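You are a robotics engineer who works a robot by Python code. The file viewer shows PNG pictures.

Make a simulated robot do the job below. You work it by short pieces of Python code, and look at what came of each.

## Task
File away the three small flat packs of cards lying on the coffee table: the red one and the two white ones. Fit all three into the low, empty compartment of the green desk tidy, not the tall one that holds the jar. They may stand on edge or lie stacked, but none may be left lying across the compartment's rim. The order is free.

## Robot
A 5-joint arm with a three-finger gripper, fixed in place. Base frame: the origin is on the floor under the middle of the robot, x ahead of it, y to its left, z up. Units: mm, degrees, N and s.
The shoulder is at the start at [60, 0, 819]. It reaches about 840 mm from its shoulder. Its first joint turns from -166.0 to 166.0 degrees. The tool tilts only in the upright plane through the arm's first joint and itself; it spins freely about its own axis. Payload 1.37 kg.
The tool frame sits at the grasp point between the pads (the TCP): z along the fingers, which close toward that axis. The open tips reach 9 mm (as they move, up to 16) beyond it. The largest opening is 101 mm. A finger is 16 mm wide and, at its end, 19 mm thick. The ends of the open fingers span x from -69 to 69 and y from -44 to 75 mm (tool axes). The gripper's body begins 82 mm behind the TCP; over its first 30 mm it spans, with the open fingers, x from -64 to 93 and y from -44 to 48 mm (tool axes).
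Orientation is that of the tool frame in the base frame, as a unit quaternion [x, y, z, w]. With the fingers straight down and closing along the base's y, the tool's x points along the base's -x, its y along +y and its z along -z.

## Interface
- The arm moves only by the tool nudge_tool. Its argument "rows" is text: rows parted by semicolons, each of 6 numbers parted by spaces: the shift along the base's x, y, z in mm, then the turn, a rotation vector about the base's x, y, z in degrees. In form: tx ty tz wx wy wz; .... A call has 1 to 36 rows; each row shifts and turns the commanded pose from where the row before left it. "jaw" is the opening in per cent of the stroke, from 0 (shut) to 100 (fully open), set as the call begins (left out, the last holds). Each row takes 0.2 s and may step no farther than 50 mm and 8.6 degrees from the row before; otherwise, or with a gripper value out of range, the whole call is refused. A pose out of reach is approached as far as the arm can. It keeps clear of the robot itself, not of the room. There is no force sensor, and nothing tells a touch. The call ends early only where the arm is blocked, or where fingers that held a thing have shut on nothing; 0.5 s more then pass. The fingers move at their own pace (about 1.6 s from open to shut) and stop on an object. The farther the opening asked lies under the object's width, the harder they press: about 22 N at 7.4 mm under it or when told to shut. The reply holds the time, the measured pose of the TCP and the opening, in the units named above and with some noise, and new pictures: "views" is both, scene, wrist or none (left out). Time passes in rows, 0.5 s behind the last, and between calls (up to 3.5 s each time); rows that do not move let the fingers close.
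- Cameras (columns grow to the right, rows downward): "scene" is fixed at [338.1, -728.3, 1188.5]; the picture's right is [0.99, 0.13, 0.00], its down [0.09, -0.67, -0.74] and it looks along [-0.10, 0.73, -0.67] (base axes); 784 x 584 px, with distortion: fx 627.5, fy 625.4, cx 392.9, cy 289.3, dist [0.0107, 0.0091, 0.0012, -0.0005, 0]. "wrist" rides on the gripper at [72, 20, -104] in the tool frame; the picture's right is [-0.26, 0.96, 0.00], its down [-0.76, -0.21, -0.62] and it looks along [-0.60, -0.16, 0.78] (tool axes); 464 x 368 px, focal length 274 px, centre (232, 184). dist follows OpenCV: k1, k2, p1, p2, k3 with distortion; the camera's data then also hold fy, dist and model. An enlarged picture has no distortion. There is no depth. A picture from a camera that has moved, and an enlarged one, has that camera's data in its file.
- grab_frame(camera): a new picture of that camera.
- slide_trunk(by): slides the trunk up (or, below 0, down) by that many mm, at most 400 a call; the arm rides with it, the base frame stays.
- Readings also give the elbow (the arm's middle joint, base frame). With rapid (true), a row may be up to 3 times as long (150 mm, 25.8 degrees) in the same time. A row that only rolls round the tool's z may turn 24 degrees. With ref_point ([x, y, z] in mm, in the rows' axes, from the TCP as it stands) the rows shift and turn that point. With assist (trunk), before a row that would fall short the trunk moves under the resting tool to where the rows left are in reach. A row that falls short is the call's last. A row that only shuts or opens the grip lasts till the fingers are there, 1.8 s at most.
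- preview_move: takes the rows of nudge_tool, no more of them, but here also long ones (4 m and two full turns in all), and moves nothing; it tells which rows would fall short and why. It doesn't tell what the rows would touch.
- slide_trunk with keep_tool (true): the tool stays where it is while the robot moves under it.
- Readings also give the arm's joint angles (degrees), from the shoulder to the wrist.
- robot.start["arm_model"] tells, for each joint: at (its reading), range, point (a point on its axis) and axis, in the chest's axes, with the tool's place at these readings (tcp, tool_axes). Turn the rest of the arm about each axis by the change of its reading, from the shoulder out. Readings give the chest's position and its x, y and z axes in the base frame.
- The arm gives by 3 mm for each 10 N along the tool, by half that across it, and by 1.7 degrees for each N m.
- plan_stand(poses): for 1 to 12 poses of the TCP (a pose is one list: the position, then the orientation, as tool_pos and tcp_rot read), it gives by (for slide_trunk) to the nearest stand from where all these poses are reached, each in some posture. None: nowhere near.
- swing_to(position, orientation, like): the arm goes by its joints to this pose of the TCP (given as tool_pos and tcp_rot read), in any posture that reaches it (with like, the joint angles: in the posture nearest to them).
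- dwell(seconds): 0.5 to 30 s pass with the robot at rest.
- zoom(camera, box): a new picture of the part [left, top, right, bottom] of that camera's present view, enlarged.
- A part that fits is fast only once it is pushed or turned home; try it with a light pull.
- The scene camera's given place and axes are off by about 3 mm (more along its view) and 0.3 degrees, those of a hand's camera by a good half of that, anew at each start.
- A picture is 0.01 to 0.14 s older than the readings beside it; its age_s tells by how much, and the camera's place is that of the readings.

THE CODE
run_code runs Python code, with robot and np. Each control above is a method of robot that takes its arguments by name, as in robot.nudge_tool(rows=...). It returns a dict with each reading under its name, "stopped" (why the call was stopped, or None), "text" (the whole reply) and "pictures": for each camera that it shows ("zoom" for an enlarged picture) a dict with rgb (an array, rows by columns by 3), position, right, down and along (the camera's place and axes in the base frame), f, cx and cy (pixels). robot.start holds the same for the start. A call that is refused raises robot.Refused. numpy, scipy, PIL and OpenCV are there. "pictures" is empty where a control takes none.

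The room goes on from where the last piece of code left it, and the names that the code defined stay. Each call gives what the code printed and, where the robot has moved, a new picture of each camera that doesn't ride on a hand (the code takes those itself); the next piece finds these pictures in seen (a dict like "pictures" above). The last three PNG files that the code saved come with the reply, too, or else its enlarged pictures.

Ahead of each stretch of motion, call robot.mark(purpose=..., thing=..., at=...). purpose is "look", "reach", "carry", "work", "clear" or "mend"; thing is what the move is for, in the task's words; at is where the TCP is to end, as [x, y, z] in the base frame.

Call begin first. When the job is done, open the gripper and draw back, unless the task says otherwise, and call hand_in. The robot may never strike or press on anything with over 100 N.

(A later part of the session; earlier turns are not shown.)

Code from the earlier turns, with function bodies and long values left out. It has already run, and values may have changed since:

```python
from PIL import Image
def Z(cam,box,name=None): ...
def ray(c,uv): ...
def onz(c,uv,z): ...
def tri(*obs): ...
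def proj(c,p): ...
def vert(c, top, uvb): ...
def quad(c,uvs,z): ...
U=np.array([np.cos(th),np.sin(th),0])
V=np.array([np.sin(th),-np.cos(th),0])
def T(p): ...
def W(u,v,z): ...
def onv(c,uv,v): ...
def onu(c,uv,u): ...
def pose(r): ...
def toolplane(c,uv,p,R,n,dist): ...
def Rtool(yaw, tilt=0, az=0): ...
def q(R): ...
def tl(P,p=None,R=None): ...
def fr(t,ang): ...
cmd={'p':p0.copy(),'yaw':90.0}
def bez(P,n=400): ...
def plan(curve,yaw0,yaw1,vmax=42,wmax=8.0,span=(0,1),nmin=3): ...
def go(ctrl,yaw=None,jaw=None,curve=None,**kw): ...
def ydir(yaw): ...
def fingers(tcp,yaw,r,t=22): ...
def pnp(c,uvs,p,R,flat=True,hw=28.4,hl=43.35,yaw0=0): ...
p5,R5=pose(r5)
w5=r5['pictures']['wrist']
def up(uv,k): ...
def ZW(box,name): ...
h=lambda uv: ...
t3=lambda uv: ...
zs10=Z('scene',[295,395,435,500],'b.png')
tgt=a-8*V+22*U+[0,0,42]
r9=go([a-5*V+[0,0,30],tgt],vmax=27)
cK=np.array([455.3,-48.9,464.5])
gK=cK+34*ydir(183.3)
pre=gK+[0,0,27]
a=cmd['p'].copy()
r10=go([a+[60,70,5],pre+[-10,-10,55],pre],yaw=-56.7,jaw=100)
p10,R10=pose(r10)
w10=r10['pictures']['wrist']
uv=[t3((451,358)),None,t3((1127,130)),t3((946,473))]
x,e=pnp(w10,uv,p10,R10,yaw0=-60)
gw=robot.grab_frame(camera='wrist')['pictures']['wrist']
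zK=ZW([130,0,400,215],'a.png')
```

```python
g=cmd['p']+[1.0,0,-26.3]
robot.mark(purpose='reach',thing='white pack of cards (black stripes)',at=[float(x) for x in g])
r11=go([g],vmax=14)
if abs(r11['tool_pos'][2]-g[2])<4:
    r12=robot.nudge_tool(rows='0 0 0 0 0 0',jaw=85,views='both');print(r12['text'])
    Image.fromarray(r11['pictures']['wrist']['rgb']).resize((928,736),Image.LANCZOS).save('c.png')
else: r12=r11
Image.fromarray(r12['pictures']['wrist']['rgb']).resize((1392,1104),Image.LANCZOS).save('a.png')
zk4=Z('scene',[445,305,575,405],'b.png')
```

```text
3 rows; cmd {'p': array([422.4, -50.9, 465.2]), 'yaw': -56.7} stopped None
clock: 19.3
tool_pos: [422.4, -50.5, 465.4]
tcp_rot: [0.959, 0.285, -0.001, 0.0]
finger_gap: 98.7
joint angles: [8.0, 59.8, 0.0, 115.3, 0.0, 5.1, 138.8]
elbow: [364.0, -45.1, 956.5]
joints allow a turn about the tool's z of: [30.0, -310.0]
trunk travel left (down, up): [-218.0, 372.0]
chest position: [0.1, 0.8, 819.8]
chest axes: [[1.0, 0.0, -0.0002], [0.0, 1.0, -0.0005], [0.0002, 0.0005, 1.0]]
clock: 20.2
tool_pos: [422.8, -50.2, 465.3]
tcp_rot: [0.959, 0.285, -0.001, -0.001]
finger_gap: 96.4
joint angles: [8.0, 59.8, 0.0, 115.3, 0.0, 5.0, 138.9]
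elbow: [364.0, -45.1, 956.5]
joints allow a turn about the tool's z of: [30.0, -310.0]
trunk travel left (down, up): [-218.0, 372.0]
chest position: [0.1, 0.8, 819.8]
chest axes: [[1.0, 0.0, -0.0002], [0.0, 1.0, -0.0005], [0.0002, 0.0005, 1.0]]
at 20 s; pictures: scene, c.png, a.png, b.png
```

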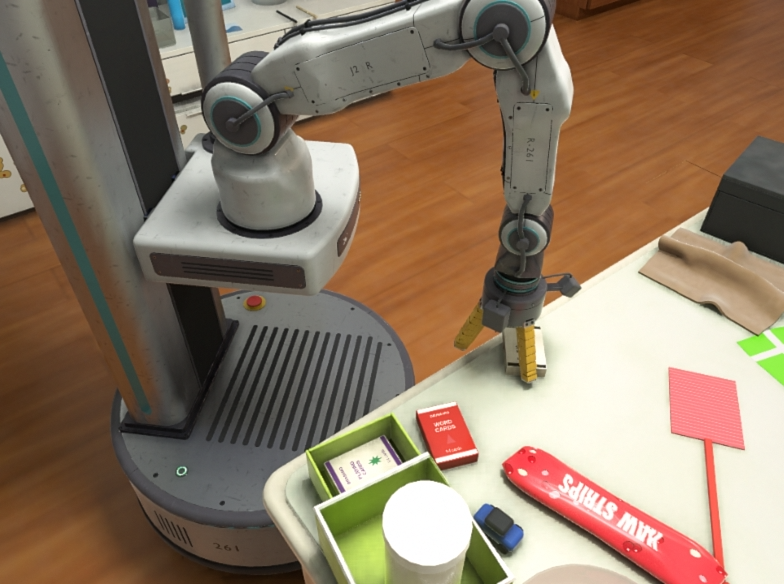

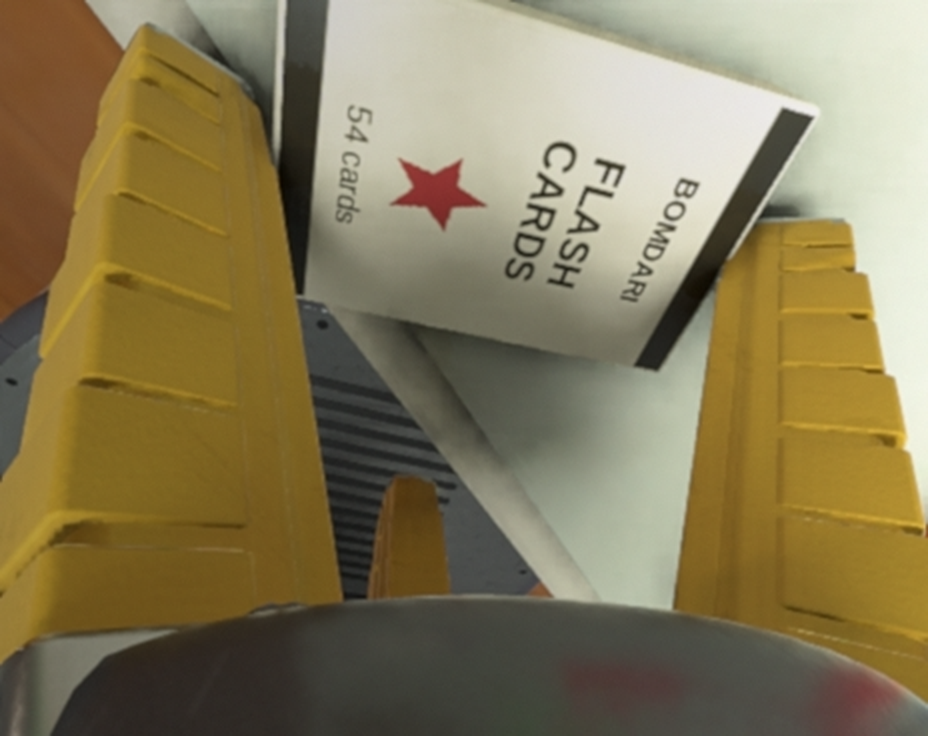

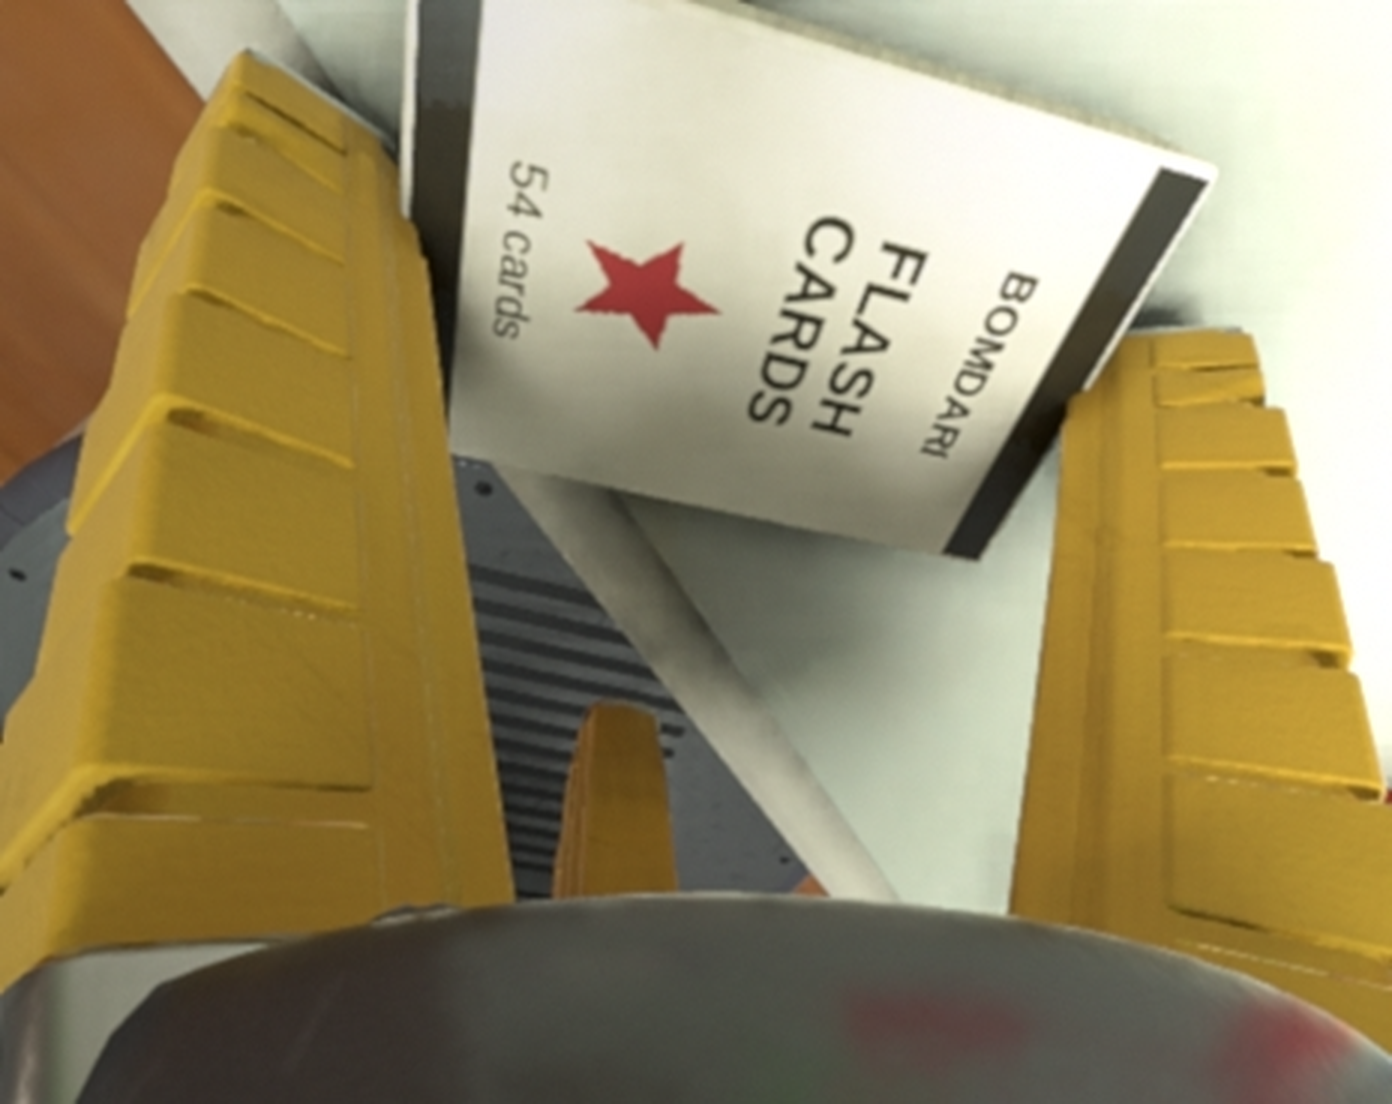

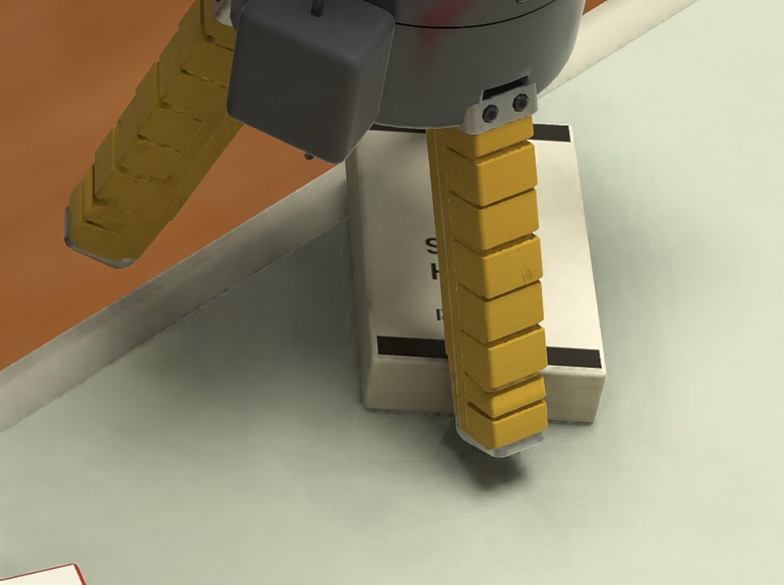

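```python
# tidy's frame after its 8 mm slide (scene camera's measure)
O=W(1.25,7.5,0); th=np.radians(37.45); U=np.array([np.cos(th),np.sin(th),0]); V=np.array([np.sin(th),-np.cos(th),0])
print([T(onz(zs10,uv,508)) for uv in [(69,312),(543,101)]])
robot.mark(purpose='carry',thing='white pack of cards (black stripes)',at=[float(x) for x in W(4,8,523)])
r13=go([cmd['p']+[0,0,28]],vmax=15)
Image.fromarray(r13['pictures']['wrist']['rgb']).resize((1392,1104),Image.LANCZOS).save('a.png')
zk5=Z('scene',[445,295,575,395],'b.png')
```

```text
[array([-60.6,  -1.4, 508. ]), array([ 60.7,   1.4, 508. ])]
3 rows; cmd {'p': array([422.4, -50.9, 493.2]), 'yaw': -56.7} stopped None
clock: 21.3
tool_pos: [422.3, -51.4, 493.3]
tcp_rot: [0.959, 0.285, -0.002, -0.001]
finger_gap: 96.7
joint angles: [8.0, 55.1, 0.0, 117.3, 0.0, 7.8, 138.8]
elbow: [354.4, -41.7, 984.0]
joints allow a turn about the tool's z of: [30.0, -310.0]
trunk travel left (down, up): [-218.0, 372.0]
chest position: [0.2, 0.8, 819.8]
chest axes: [[1.0, 0.0, -0.0002], [0.0, 1.0, -0.0005], [0.0002, 0.0005, 1.0]]
at 21 s; pictures: scene, a.png, b.png
```

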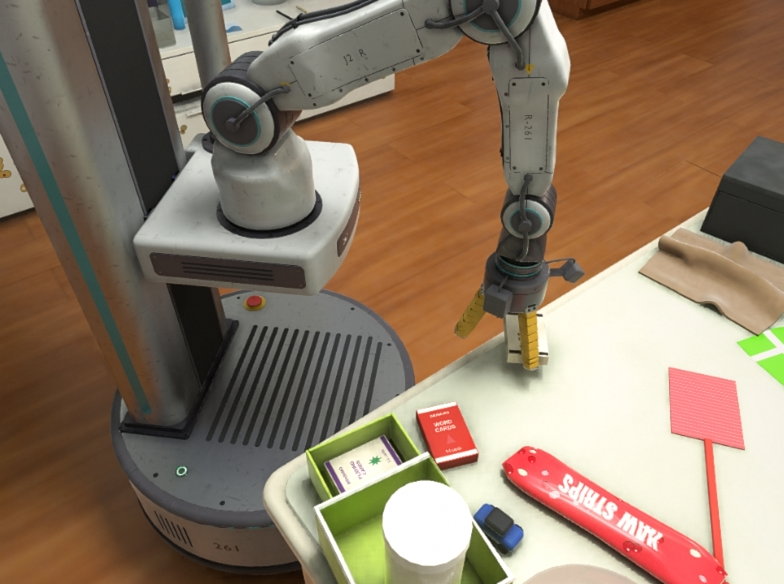

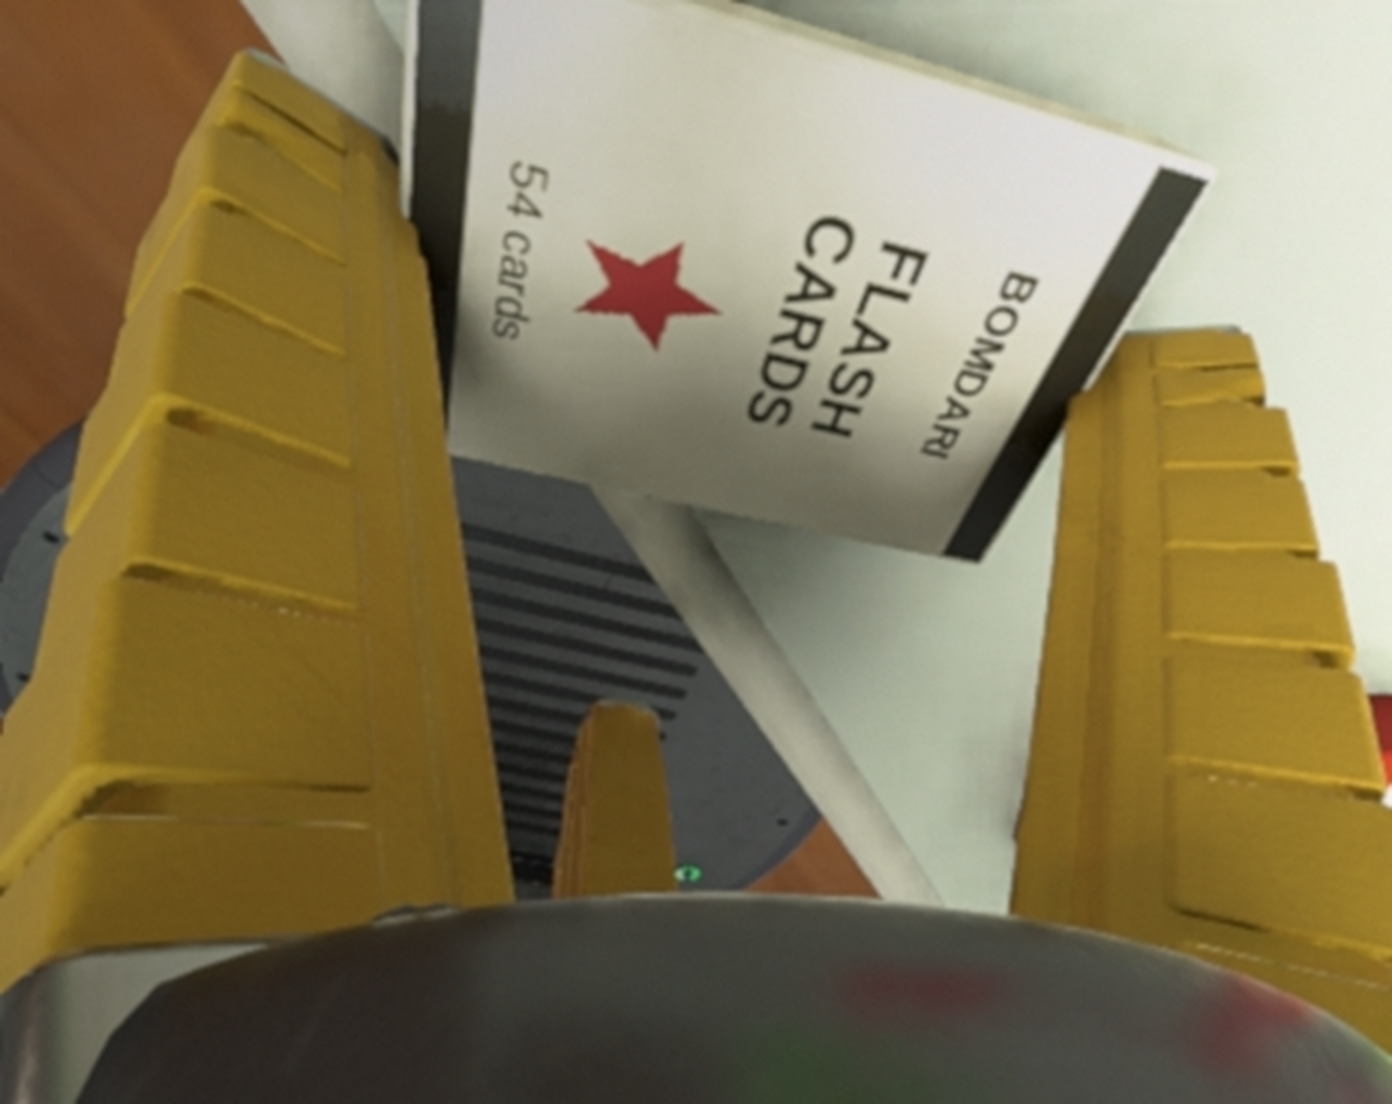

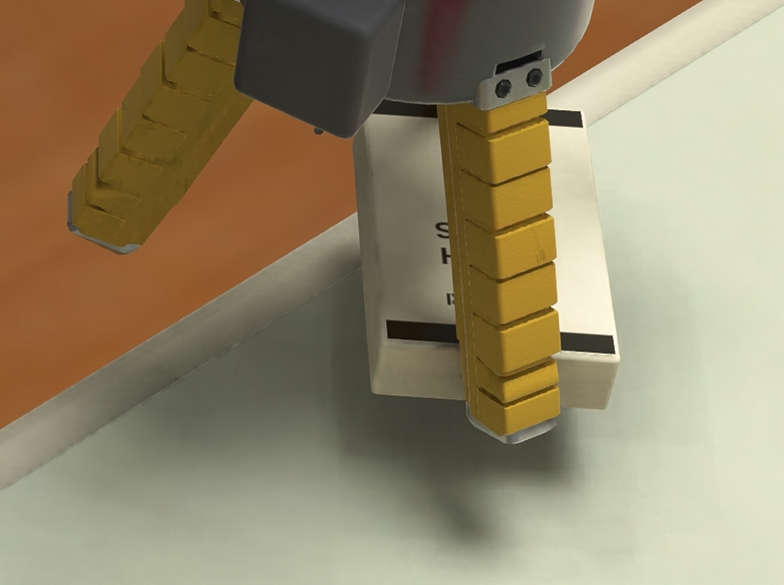

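```python
th=np.radians(36.15); U=np.array([np.cos(th),np.sin(th),0]); V=np.array([np.sin(th),-np.cos(th),0])
print([T(onz(zs10,uv,508)) for uv in [(69,312),(543,101)]])
hov=W(4,4.5,542); a=cmd['p'].copy()
r14=go([a+[0,-15,65],hov+45*U+[0,0,35],hov],yaw=-113.85,vmax=38,span=(0.05,0.95))
p14,R14=pose(r14);print(T(p14))
Image.fromarray(r14['pictures']['wrist']['rgb']).resize((1392,1104),Image.LANCZOS).save('a.png')
zs14=Z('scene',[270,370,460,512],'b.png')
```

```text
[array([-60.7,  -0. , 508. ]), array([ 60.7,   0.1, 508. ])]
14 rows; cmd {'p': array([ 227.5, -268. ,  542. ]), 'yaw': -113.85} stopped None
clock: 24.4
tool_pos: [228.6, -268.3, 541.7]
tcp_rot: [0.979, -0.205, 0.0, -0.001]
finger_gap: 96.7
joint angles: [57.8, 44.3, 0.0, 131.0, 0.0, 4.8, 145.9]
elbow: [199.1, -219.1, 1035.4]
joints allow a turn about the tool's z of: [20.0, -310.0]
trunk travel left (down, up): [-218.0, 372.0]
chest position: [-0.7, -0.4, 819.2]
chest axes: [[1.0, 0.0, 0.0005], [0.0, 1.0, 0.0003], [-0.0005, -0.0003, 1.0]]
[  4.7   5.4 541.7]
at 24 s; pictures: scene, a.png, b.png
```

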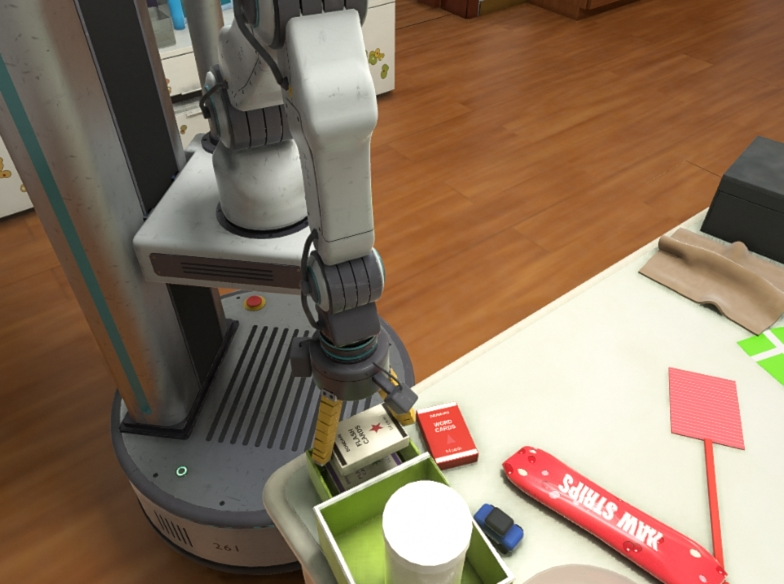

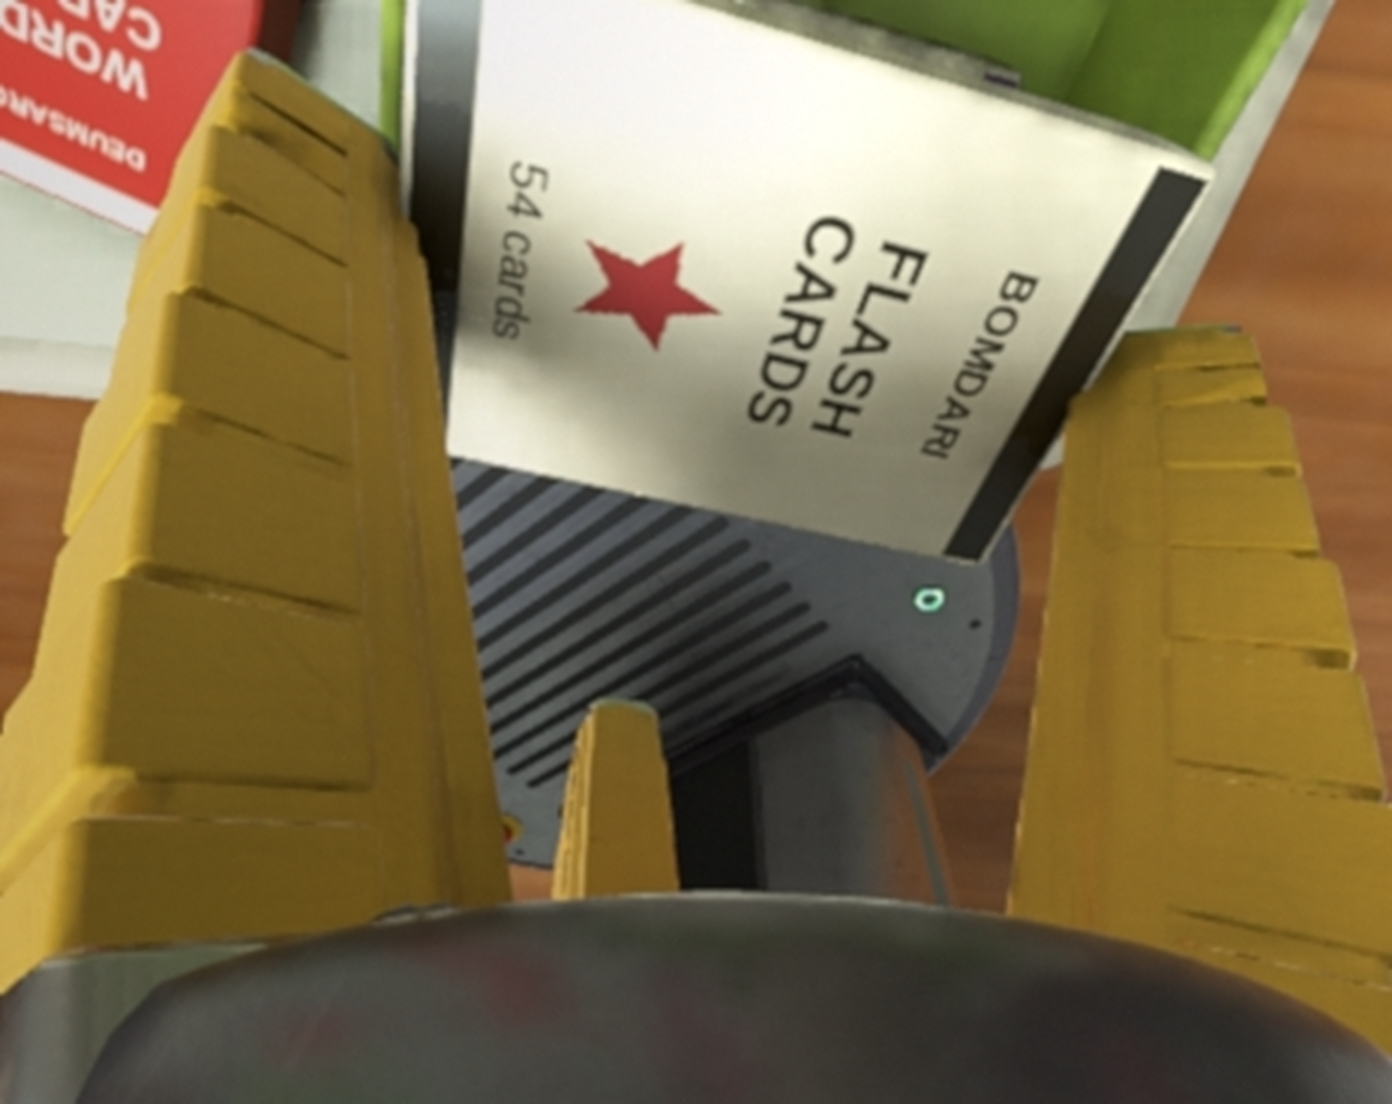

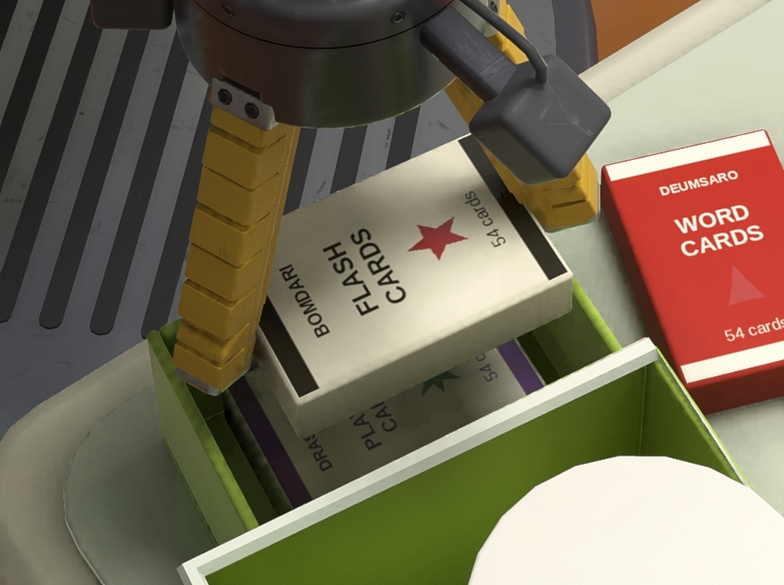

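```python
C=[T(onz(zs14,uv,544.3)) for uv in [(297,406),(572,273)]];print(C,T(onz(zs14,(155,333),508)),T(onz(zs14,(400,165),544.3)))
assert 62<C[0][1]<76 and 62<C[1][1]<76 and C[0][0]>-54 and C[1][0]<54
tgt=cmd['p']+[0,0,-20]
robot.mark(purpose='carry',thing='white pack of cards (black stripes)',at=[float(x) for x in tgt])
r15=go([tgt],vmax=11)
if abs(r15['tool_pos'][2]-tgt[2])<2.5:
    robot.mark(purpose='clear',thing='white pack of cards (black stripes)',at=[float(x) for x in tgt])
    r16=robot.nudge_tool(rows='0 0 0 0 0 0; 0 0 0 0 0 0',jaw=100,views='both');print(r16['text'])
else: r16=r15
Image.fromarray(r16['pictures']['wrist']['rgb']).resize((1392,1104),Image.LANCZOS).save('a.png')
zs16=Z('scene',[270,370,460,512],'b.png')
zs17=Z('scene',[390,380,610,560],'c.png')
```

```text
[array([-40.5,  64.6, 544.3]), array([ 49.3,  63.2, 544.3])] [-60.  -0. 508.] [ 22.4   4.3 544.3]
3 rows; cmd {'p': array([ 227.5, -268. ,  522. ]), 'yaw': -113.85} stopped None
clock: 25.3
tool_pos: [226.6, -268.1, 524.2]
tcp_rot: [0.979, -0.204, 0.0, -0.001]
finger_gap: 96.7
joint angles: [58.0, 47.7, 0.0, 130.4, 0.0, 1.9, 145.6]
elbow: [210.2, -233.0, 1021.7]
joints allow a turn about the tool's z of: [20.0, -310.0]
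trunk travel left (down, up): [-218.0, 372.0]
chest position: [-0.7, -0.5, 819.2]
chest axes: [[1.0, 0.0, 0.0005], [0.0, 1.0, 0.0003], [-0.0005, -0.0003, 1.0]]
clock: 26.4
tool_pos: [226.8, -267.8, 523.9]
tcp_rot: [0.978, -0.209, -0.001, -0.001]
finger_gap: 98.9
joint angles: [58.0, 47.8, 0.0, 130.4, 0.0, 1.9, 146.2]
elbow: [205.0, -231.6, 1020.9]
joints allow a turn about the tool's z of: [20.0, -310.0]
trunk travel left (down, up): [-218.0, 372.0]
chest position: [-0.7, -0.4, 819.2]
chest axes: [[1.0, 0.0, 0.0005], [0.0, 1.0, 0.0003], [-0.0005, -0.0003, 1.0]]
at 26 s; pictures: scene, a.png, b.png, c.png
```

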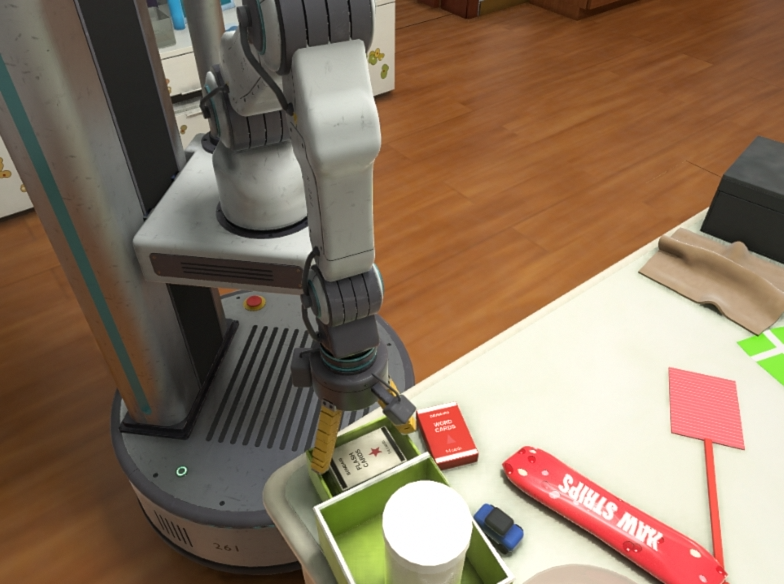

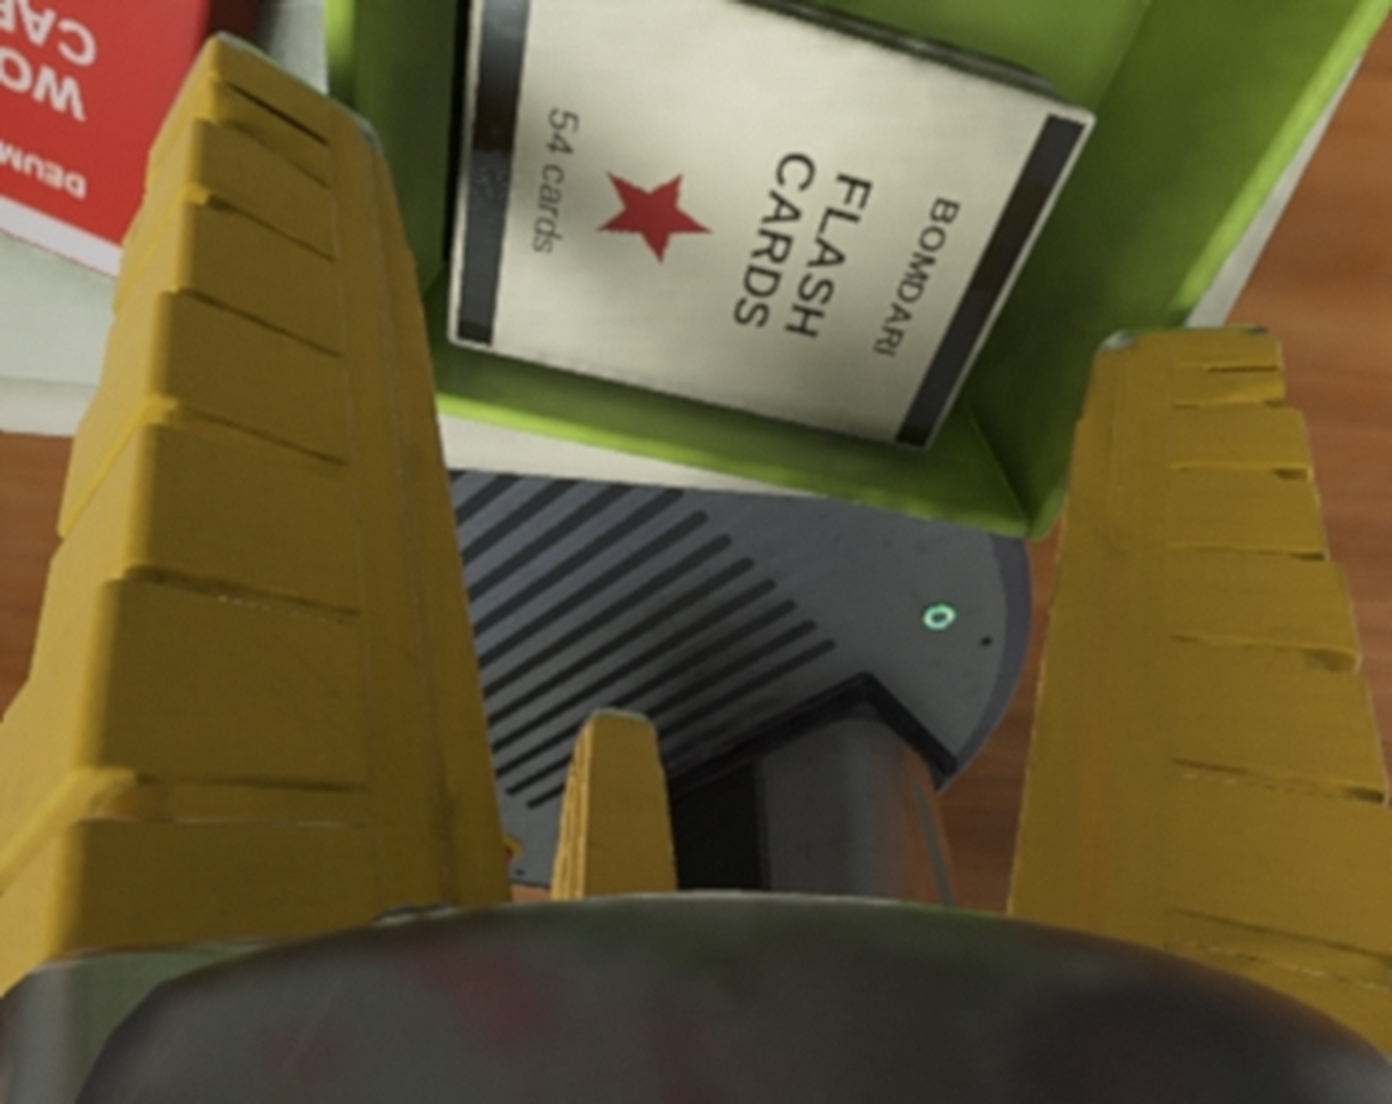

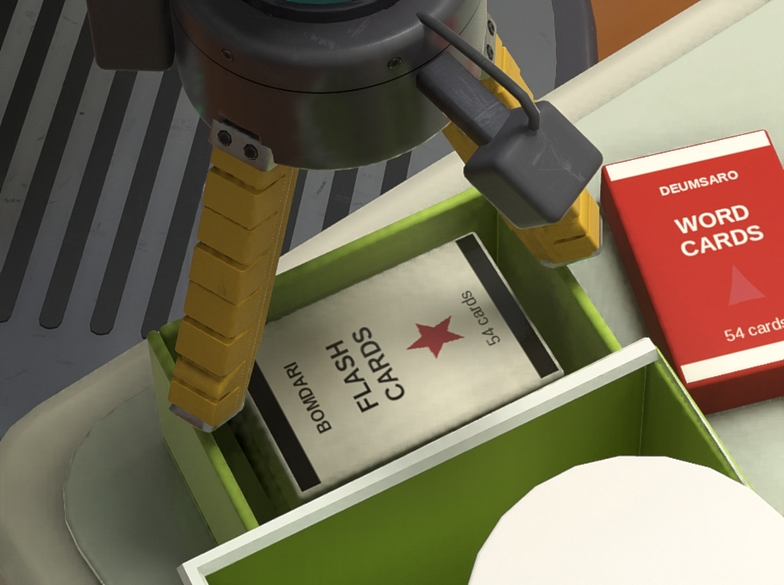

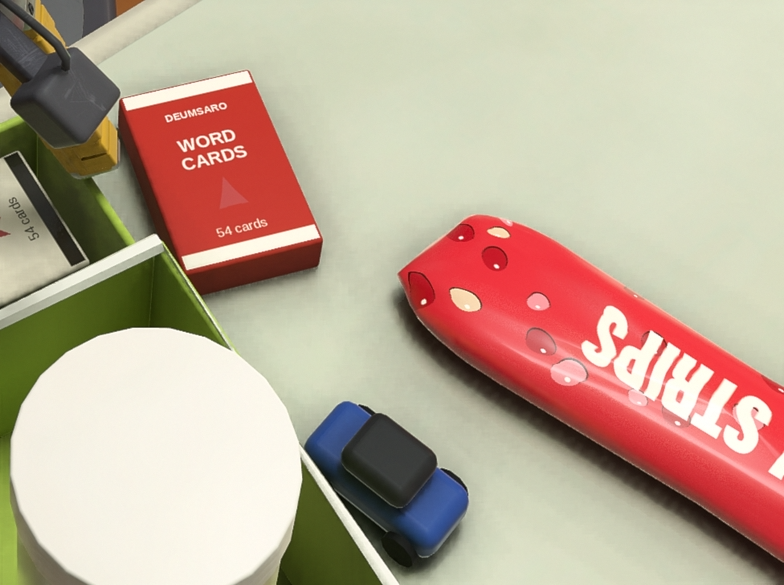

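```python
p16,R16=pose(r16); w16=r16['pictures']['wrist']
x,e=pnp(w16,[t3((457,338)),None,t3((1089,123)),t3((925,450))],p16,R16,yaw0=-60);print('pack 2',T(p16+R16@x[:3]),x[3],e)
PR2=quad(zs17,[(120,98),(251,69),(323,238),(184,274)],468)
print('wax',[onz(zs17,uv,462) for uv in [(398,274),(470,215),(540,228)]],'car',[onz(zs17,uv,465) for uv in [(345,402),(307,440)]])
cR=np.array([344+4.0,-221.8+0.0,465.]); gR=cR+35.3*ydir(22.8); print(gR,T(gR))
F=fingers(gR-[4,0,0],-97.2,59,24);print(F);print([[T([*p,0])[:2] for p in f] for f in F])
```

```text
pack 2 [  5.1  40.1 494.9] -59.98389753841067 [-0.2  0.1  0.   0.2  0.2 -0.4]
[[ 299.4 -192.   468. ]
 [ 354.6 -168.9  468. ]
 [ 388.7 -250.4  468. ]
 [ 334.  -274.6  468. ]]
  len 59.8 ang 22.7
  len 88.3 ang -67.3
  len 59.8 ang -156.2
  len 89.5 ang 112.7
centre [ 344.2 -221.5  468. ]
wax [array([ 419.7, -259.3,  462. ]), array([ 449.1, -227.4,  462. ]), array([ 477.6, -229.8,  462. ])] car [array([ 399.6, -320. ,  465. ]), array([ 385.8, -337.4,  465. ])]
[ 380.5 -208.1  465. ] [162.9  46.5 465. ]
[array([[ 361.2, -265.7],
       [ 377.1, -267.7],
       [ 374.1, -291.5],
       [ 358.2, -289.5]]), array([[ 434. , -192.6],
       [ 427.8, -177.9],
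       [ 450. , -168.6],
       [ 456.2, -183.3]]), array([[ 334.4, -166.1],
       [ 324.7, -178.8],
       [ 305.6, -164.3],
       [ 315.3, -151.6]])]
[[array([113.4,  81.5]), array([125. ,  92.5]), array([108.5, 109.9]), array([96.9, 99. ])], [array([215.2,  65.5]), array([218.9,  49.9]), array([242.3,  55.5]), array([238.6,  71. ])], [array([150.4, -14.7]), array([135.1, -10.1]), array([128.2, -33.1]), array([143.6, -37.7])]]
at 26 s; pictures: none, as the robot has not moved
```

```python
def boxd(p,lo,hi): return np.linalg.norm(np.maximum(0,np.maximum(np.array(lo)-p,p-np.array(hi))))
def clear(pts,yw,pack=None):
    out=[]
    for i in range(len(pts)-1):
        m=[1e9,1e9]
        for f in np.linspace(0,1,5):
            p=pts[i]*(1-f)+pts[i+1]*f;y=yw[i]*(1-f)+yw[i+1]*f
            S=[[*c,p[2]-10] for F in fingers(p,y,59,24) for c in F]
            if pack is not None: S+=[p+ydir(y+pack)*a+ydir(y+pack+90)*b+[0,0,-17.5] for a in (5,35,66) for b in (-45,0,45)]
            for s in S:
                t=T(s);m[0]=min(m[0],boxd(t,(-59,2,0),(66,93,508.5)));m[1]=min(m[1],boxd(t,(-85,92,0),(67,262,537)))
        out.append(np.round(m))
    return np.array(out).T
a=cmd['p'].copy(); pre=gR+[0,0,27]
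ctrl=[a+[0,0,45],W(150,20,570),pre+[0,0,55],pre]
rows,pts,yw=plan(bez([a]+ctrl),cmd['yaw'],-97.2,vmax=38); cl=clear(pts,yw); print(cl)
assert cl[0,0]>=3 and cl[0,2:].min()>12 and cl[1].min()>15
robot.mark(purpose='reach',thing='red pack of cards',at=[float(x) for x in gR])
r17=go(ctrl,yaw=-97.2,vmax=38)
Image.fromarray(r17['pictures']['wrist']['rgb']).resize((1392,1104),Image.LANCZOS).save('a.png')
zs18=Z('scene',[380,350,570,500],'b.png')
```

```text
[[ 4. 10. 24. 34. 36. 26. 24. 30. 34.]
 [38. 35. 29. 22. 10.  6. 14. 29. 33.]]
Traceback (most recent call last):
  File "code37", line 18, in <module>
    assert cl[0,0]>=3 and cl[0,2:].min()>12 and cl[1].min()>15
           ^^^^^^^^^^^^^^^^^^^^^^^^^^^^^^^^^^^^^^^^^^^^^^^^^^^
AssertionError
at 26 s; pictures: none, as the robot has not moved
```

```python
ctrl=[a+[0,0,45],W(165,-10,570),pre-12*V+[0,0,55],pre]
rows,pts,yw=plan(bez([a]+ctrl),cmd['yaw'],-97.2,vmax=38); cl=clear(pts,yw); print(cl)
assert cl[0,0]>=3 and cl[0,2:].min()>12 and cl[1].min()>15
robot.mark(purpose='reach',thing='red pack of cards',at=[float(x) for x in gR])
r17=go(ctrl,yaw=-97.2,vmax=38)
Image.fromarray(r17['pictures']['wrist']['rgb']).resize((1392,1104),Image.LANCZOS).save('a.png')
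zs18=Z('scene',[380,350,570,500],'b.png')
```

```text
[[ 4.  9. 21. 31. 37. 32. 27. 28. 32. 34.]
 [39. 38. 37. 35. 29. 20. 20. 27. 31. 33.]]
10 rows; cmd {'p': array([ 380.5, -208.1,  492. ]), 'yaw': -97.2} stopped None
clock: 28.8
tool_pos: [382.0, -207.5, 489.9]
tcp_rot: [0.998, -0.063, -0.002, -0.001]
finger_gap: 98.9
joint angles: [32.9, 56.3, 0.0, 113.2, 0.0, 10.7, 154.3]
elbow: [312.4, -163.6, 978.5]
joints allow a turn about the tool's z of: [10.0, -320.0]
trunk travel left (down, up): [-218.0, 372.0]
chest position: [-0.3, -0.2, 819.2]
chest axes: [[1.0, 0.0001, 0.0], [-0.0001, 1.0, 0.0], [0.0, 0.0, 1.0]]
at 29 s; pictures: scene, a.png, b.png
```

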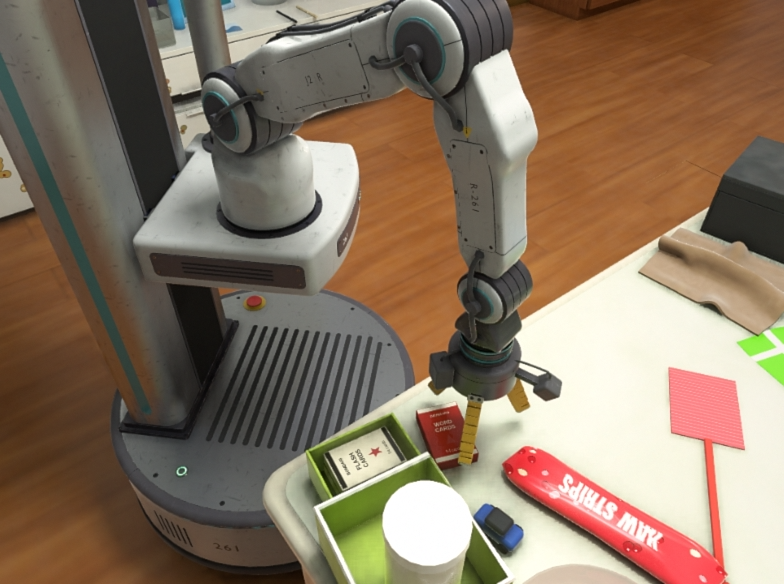

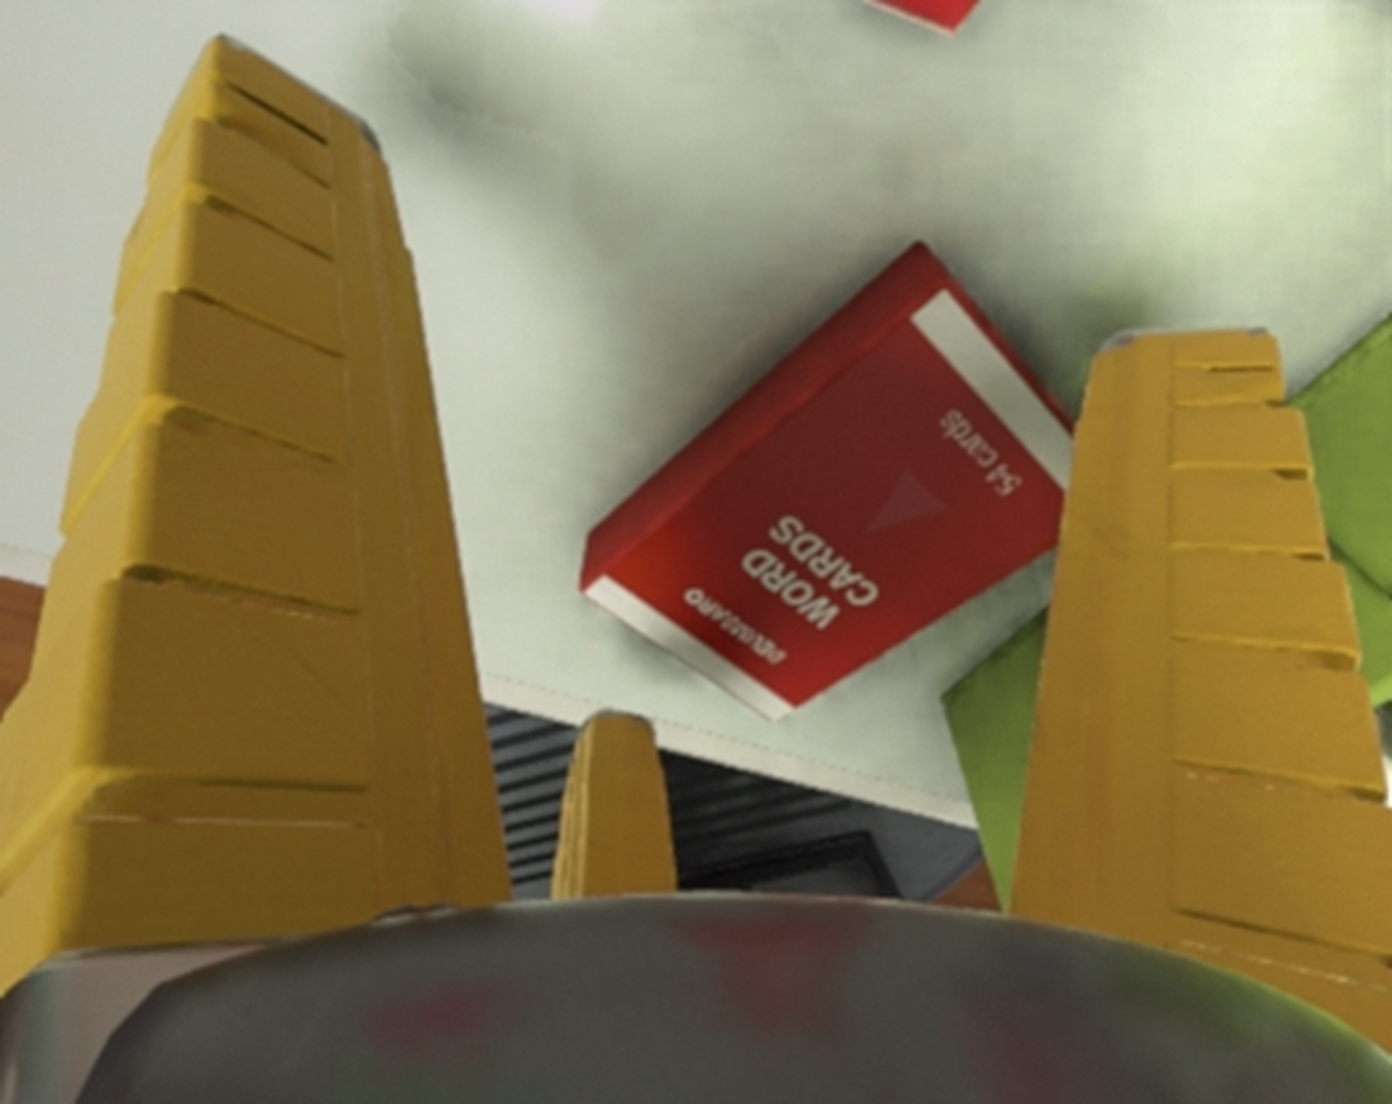

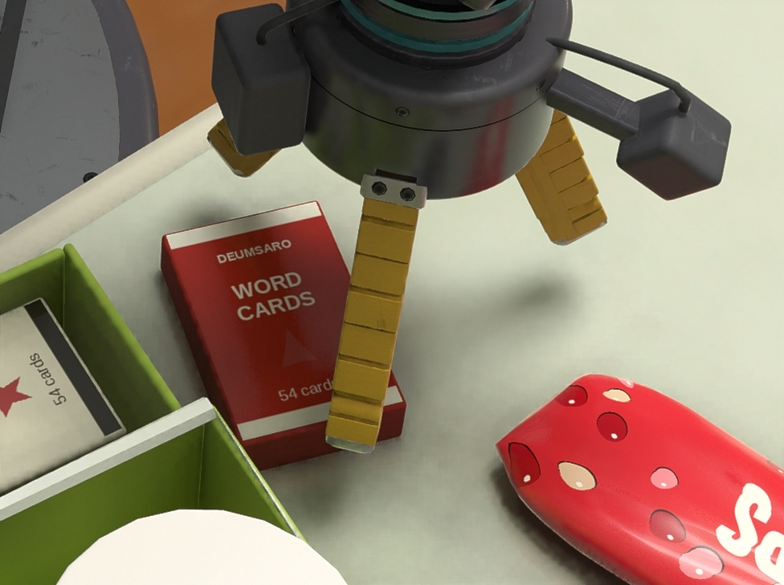

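```python
p17,R17=pose(r17); w17=r17['pictures']['wrist']
# +w = tool angle 150, +l = tool angle 60
uv=[t3((946,289)),None,t3((774,722)),t3((585,594))]
x,e=pnp(w17,uv,p17,R17,yaw0=60);print(x,e,'pinch frame',fr(x,150),'base',p17+R17@x[:3])
Q=np.array([onz(w17,u,469.7) for u in uv if u is not None]);print(Q,0.5*(Q[0]+Q[1]),fr(tl(0.5*(Q[0]+Q[1]),p17,R17),150))
# the scene camera's view of the fingertips against the pack
f1=[toolplane(zs18,u,p17,R17,(0,0,1),-2) for u in [(326,437),(375,444)]];print('f1',f1)
print('f2',fr(toolplane(zs18,(607,220),p17,R17,(0,0,1),-2),-30),'f3',fr(toolplane(zs18,(208,137),p17,R17,(0,0,1),-2),-150))
print('pack by scene',fr(tl(PR2.mean(0),p17,R17),150))
```

```text
[-30.6  21.1  19.8  59.9] [-0.1  0.1  0.3  0.3 -0.1 -0.4] pinch frame [37.  -3.  19.8] base [ 348.9 -224.5  470.2]
[[ 391.9 -253.5  469.7]
 [ 305.6 -195.3  469.7]
 [ 357.6 -173.2  469.7]] [ 348.7 -224.4  469.7] [37.2 -2.8 20.3]
f1 [array([-10.8,  77.3,  -2. ]), array([ 5. , 75.7, -2. ])]
f2 [76.3  5.3 -2. ] f3 [81.2 -8.4 -2. ]
pack by scene [40.2  1.7 22. ]
at 29 s; pictures: none, as the robot has not moved
```

```python
g=np.array([381.3,-209.9,465.2])
robot.mark(purpose='reach',thing='red pack of cards',at=[float(x) for x in g])
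r18=go([g+[0,0,20],g],vmax=14)
if abs(r18['tool_pos'][2]-g[2])<3.5:
    r19=robot.nudge_tool(rows='0 0 0 0 0 0',jaw=85,views='both');print(r19['text'])
    Image.fromarray(r18['pictures']['wrist']['rgb']).resize((928,736),Image.LANCZOS).save('c.png')
else: r19=r18
Image.fromarray(r19['pictures']['wrist']['rgb']).resize((1392,1104),Image.LANCZOS).save('a.png')
zs19=Z('scene',[390,365,560,495],'b.png')
```

```text
3 rows; cmd {'p': array([ 381.3, -209.9,  465.2]), 'yaw': -97.2} stopped None
clock: 29.8
tool_pos: [382.1, -207.9, 465.4]
tcp_rot: [0.998, -0.063, -0.002, -0.001]
finger_gap: 98.9
joint angles: [33.0, 60.5, 0.0, 110.9, 0.0, 8.9, 154.3]
elbow: [319.7, -170.2, 954.8]
joints allow a turn about the tool's z of: [10.0, -320.0]
trunk travel left (down, up): [-218.0, 372.0]
chest position: [-0.3, -0.2, 819.2]
chest axes: [[1.0, 0.0, 0.0001], [0.0, 1.0, 0.0], [-0.0001, 0.0, 1.0]]
clock: 30.8
tool_pos: [381.9, -207.9, 465.2]
tcp_rot: [0.998, -0.063, -0.003, -0.002]
finger_gap: 96.1
joint angles: [33.0, 60.6, 0.0, 110.8, 0.0, 9.0, 154.3]
elbow: [319.7, -170.2, 954.8]
joints allow a turn about the tool's z of: [10.0, -320.0]
trunk travel left (down, up): [-218.0, 372.0]
chest position: [-0.3, -0.2, 819.2]
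chest axes: [[1.0, 0.0, 0.0], [0.0, 1.0, 0.0], [0.0, 0.0, 1.0]]
at 31 s; pictures: scene, c.png, a.png, b.png
```

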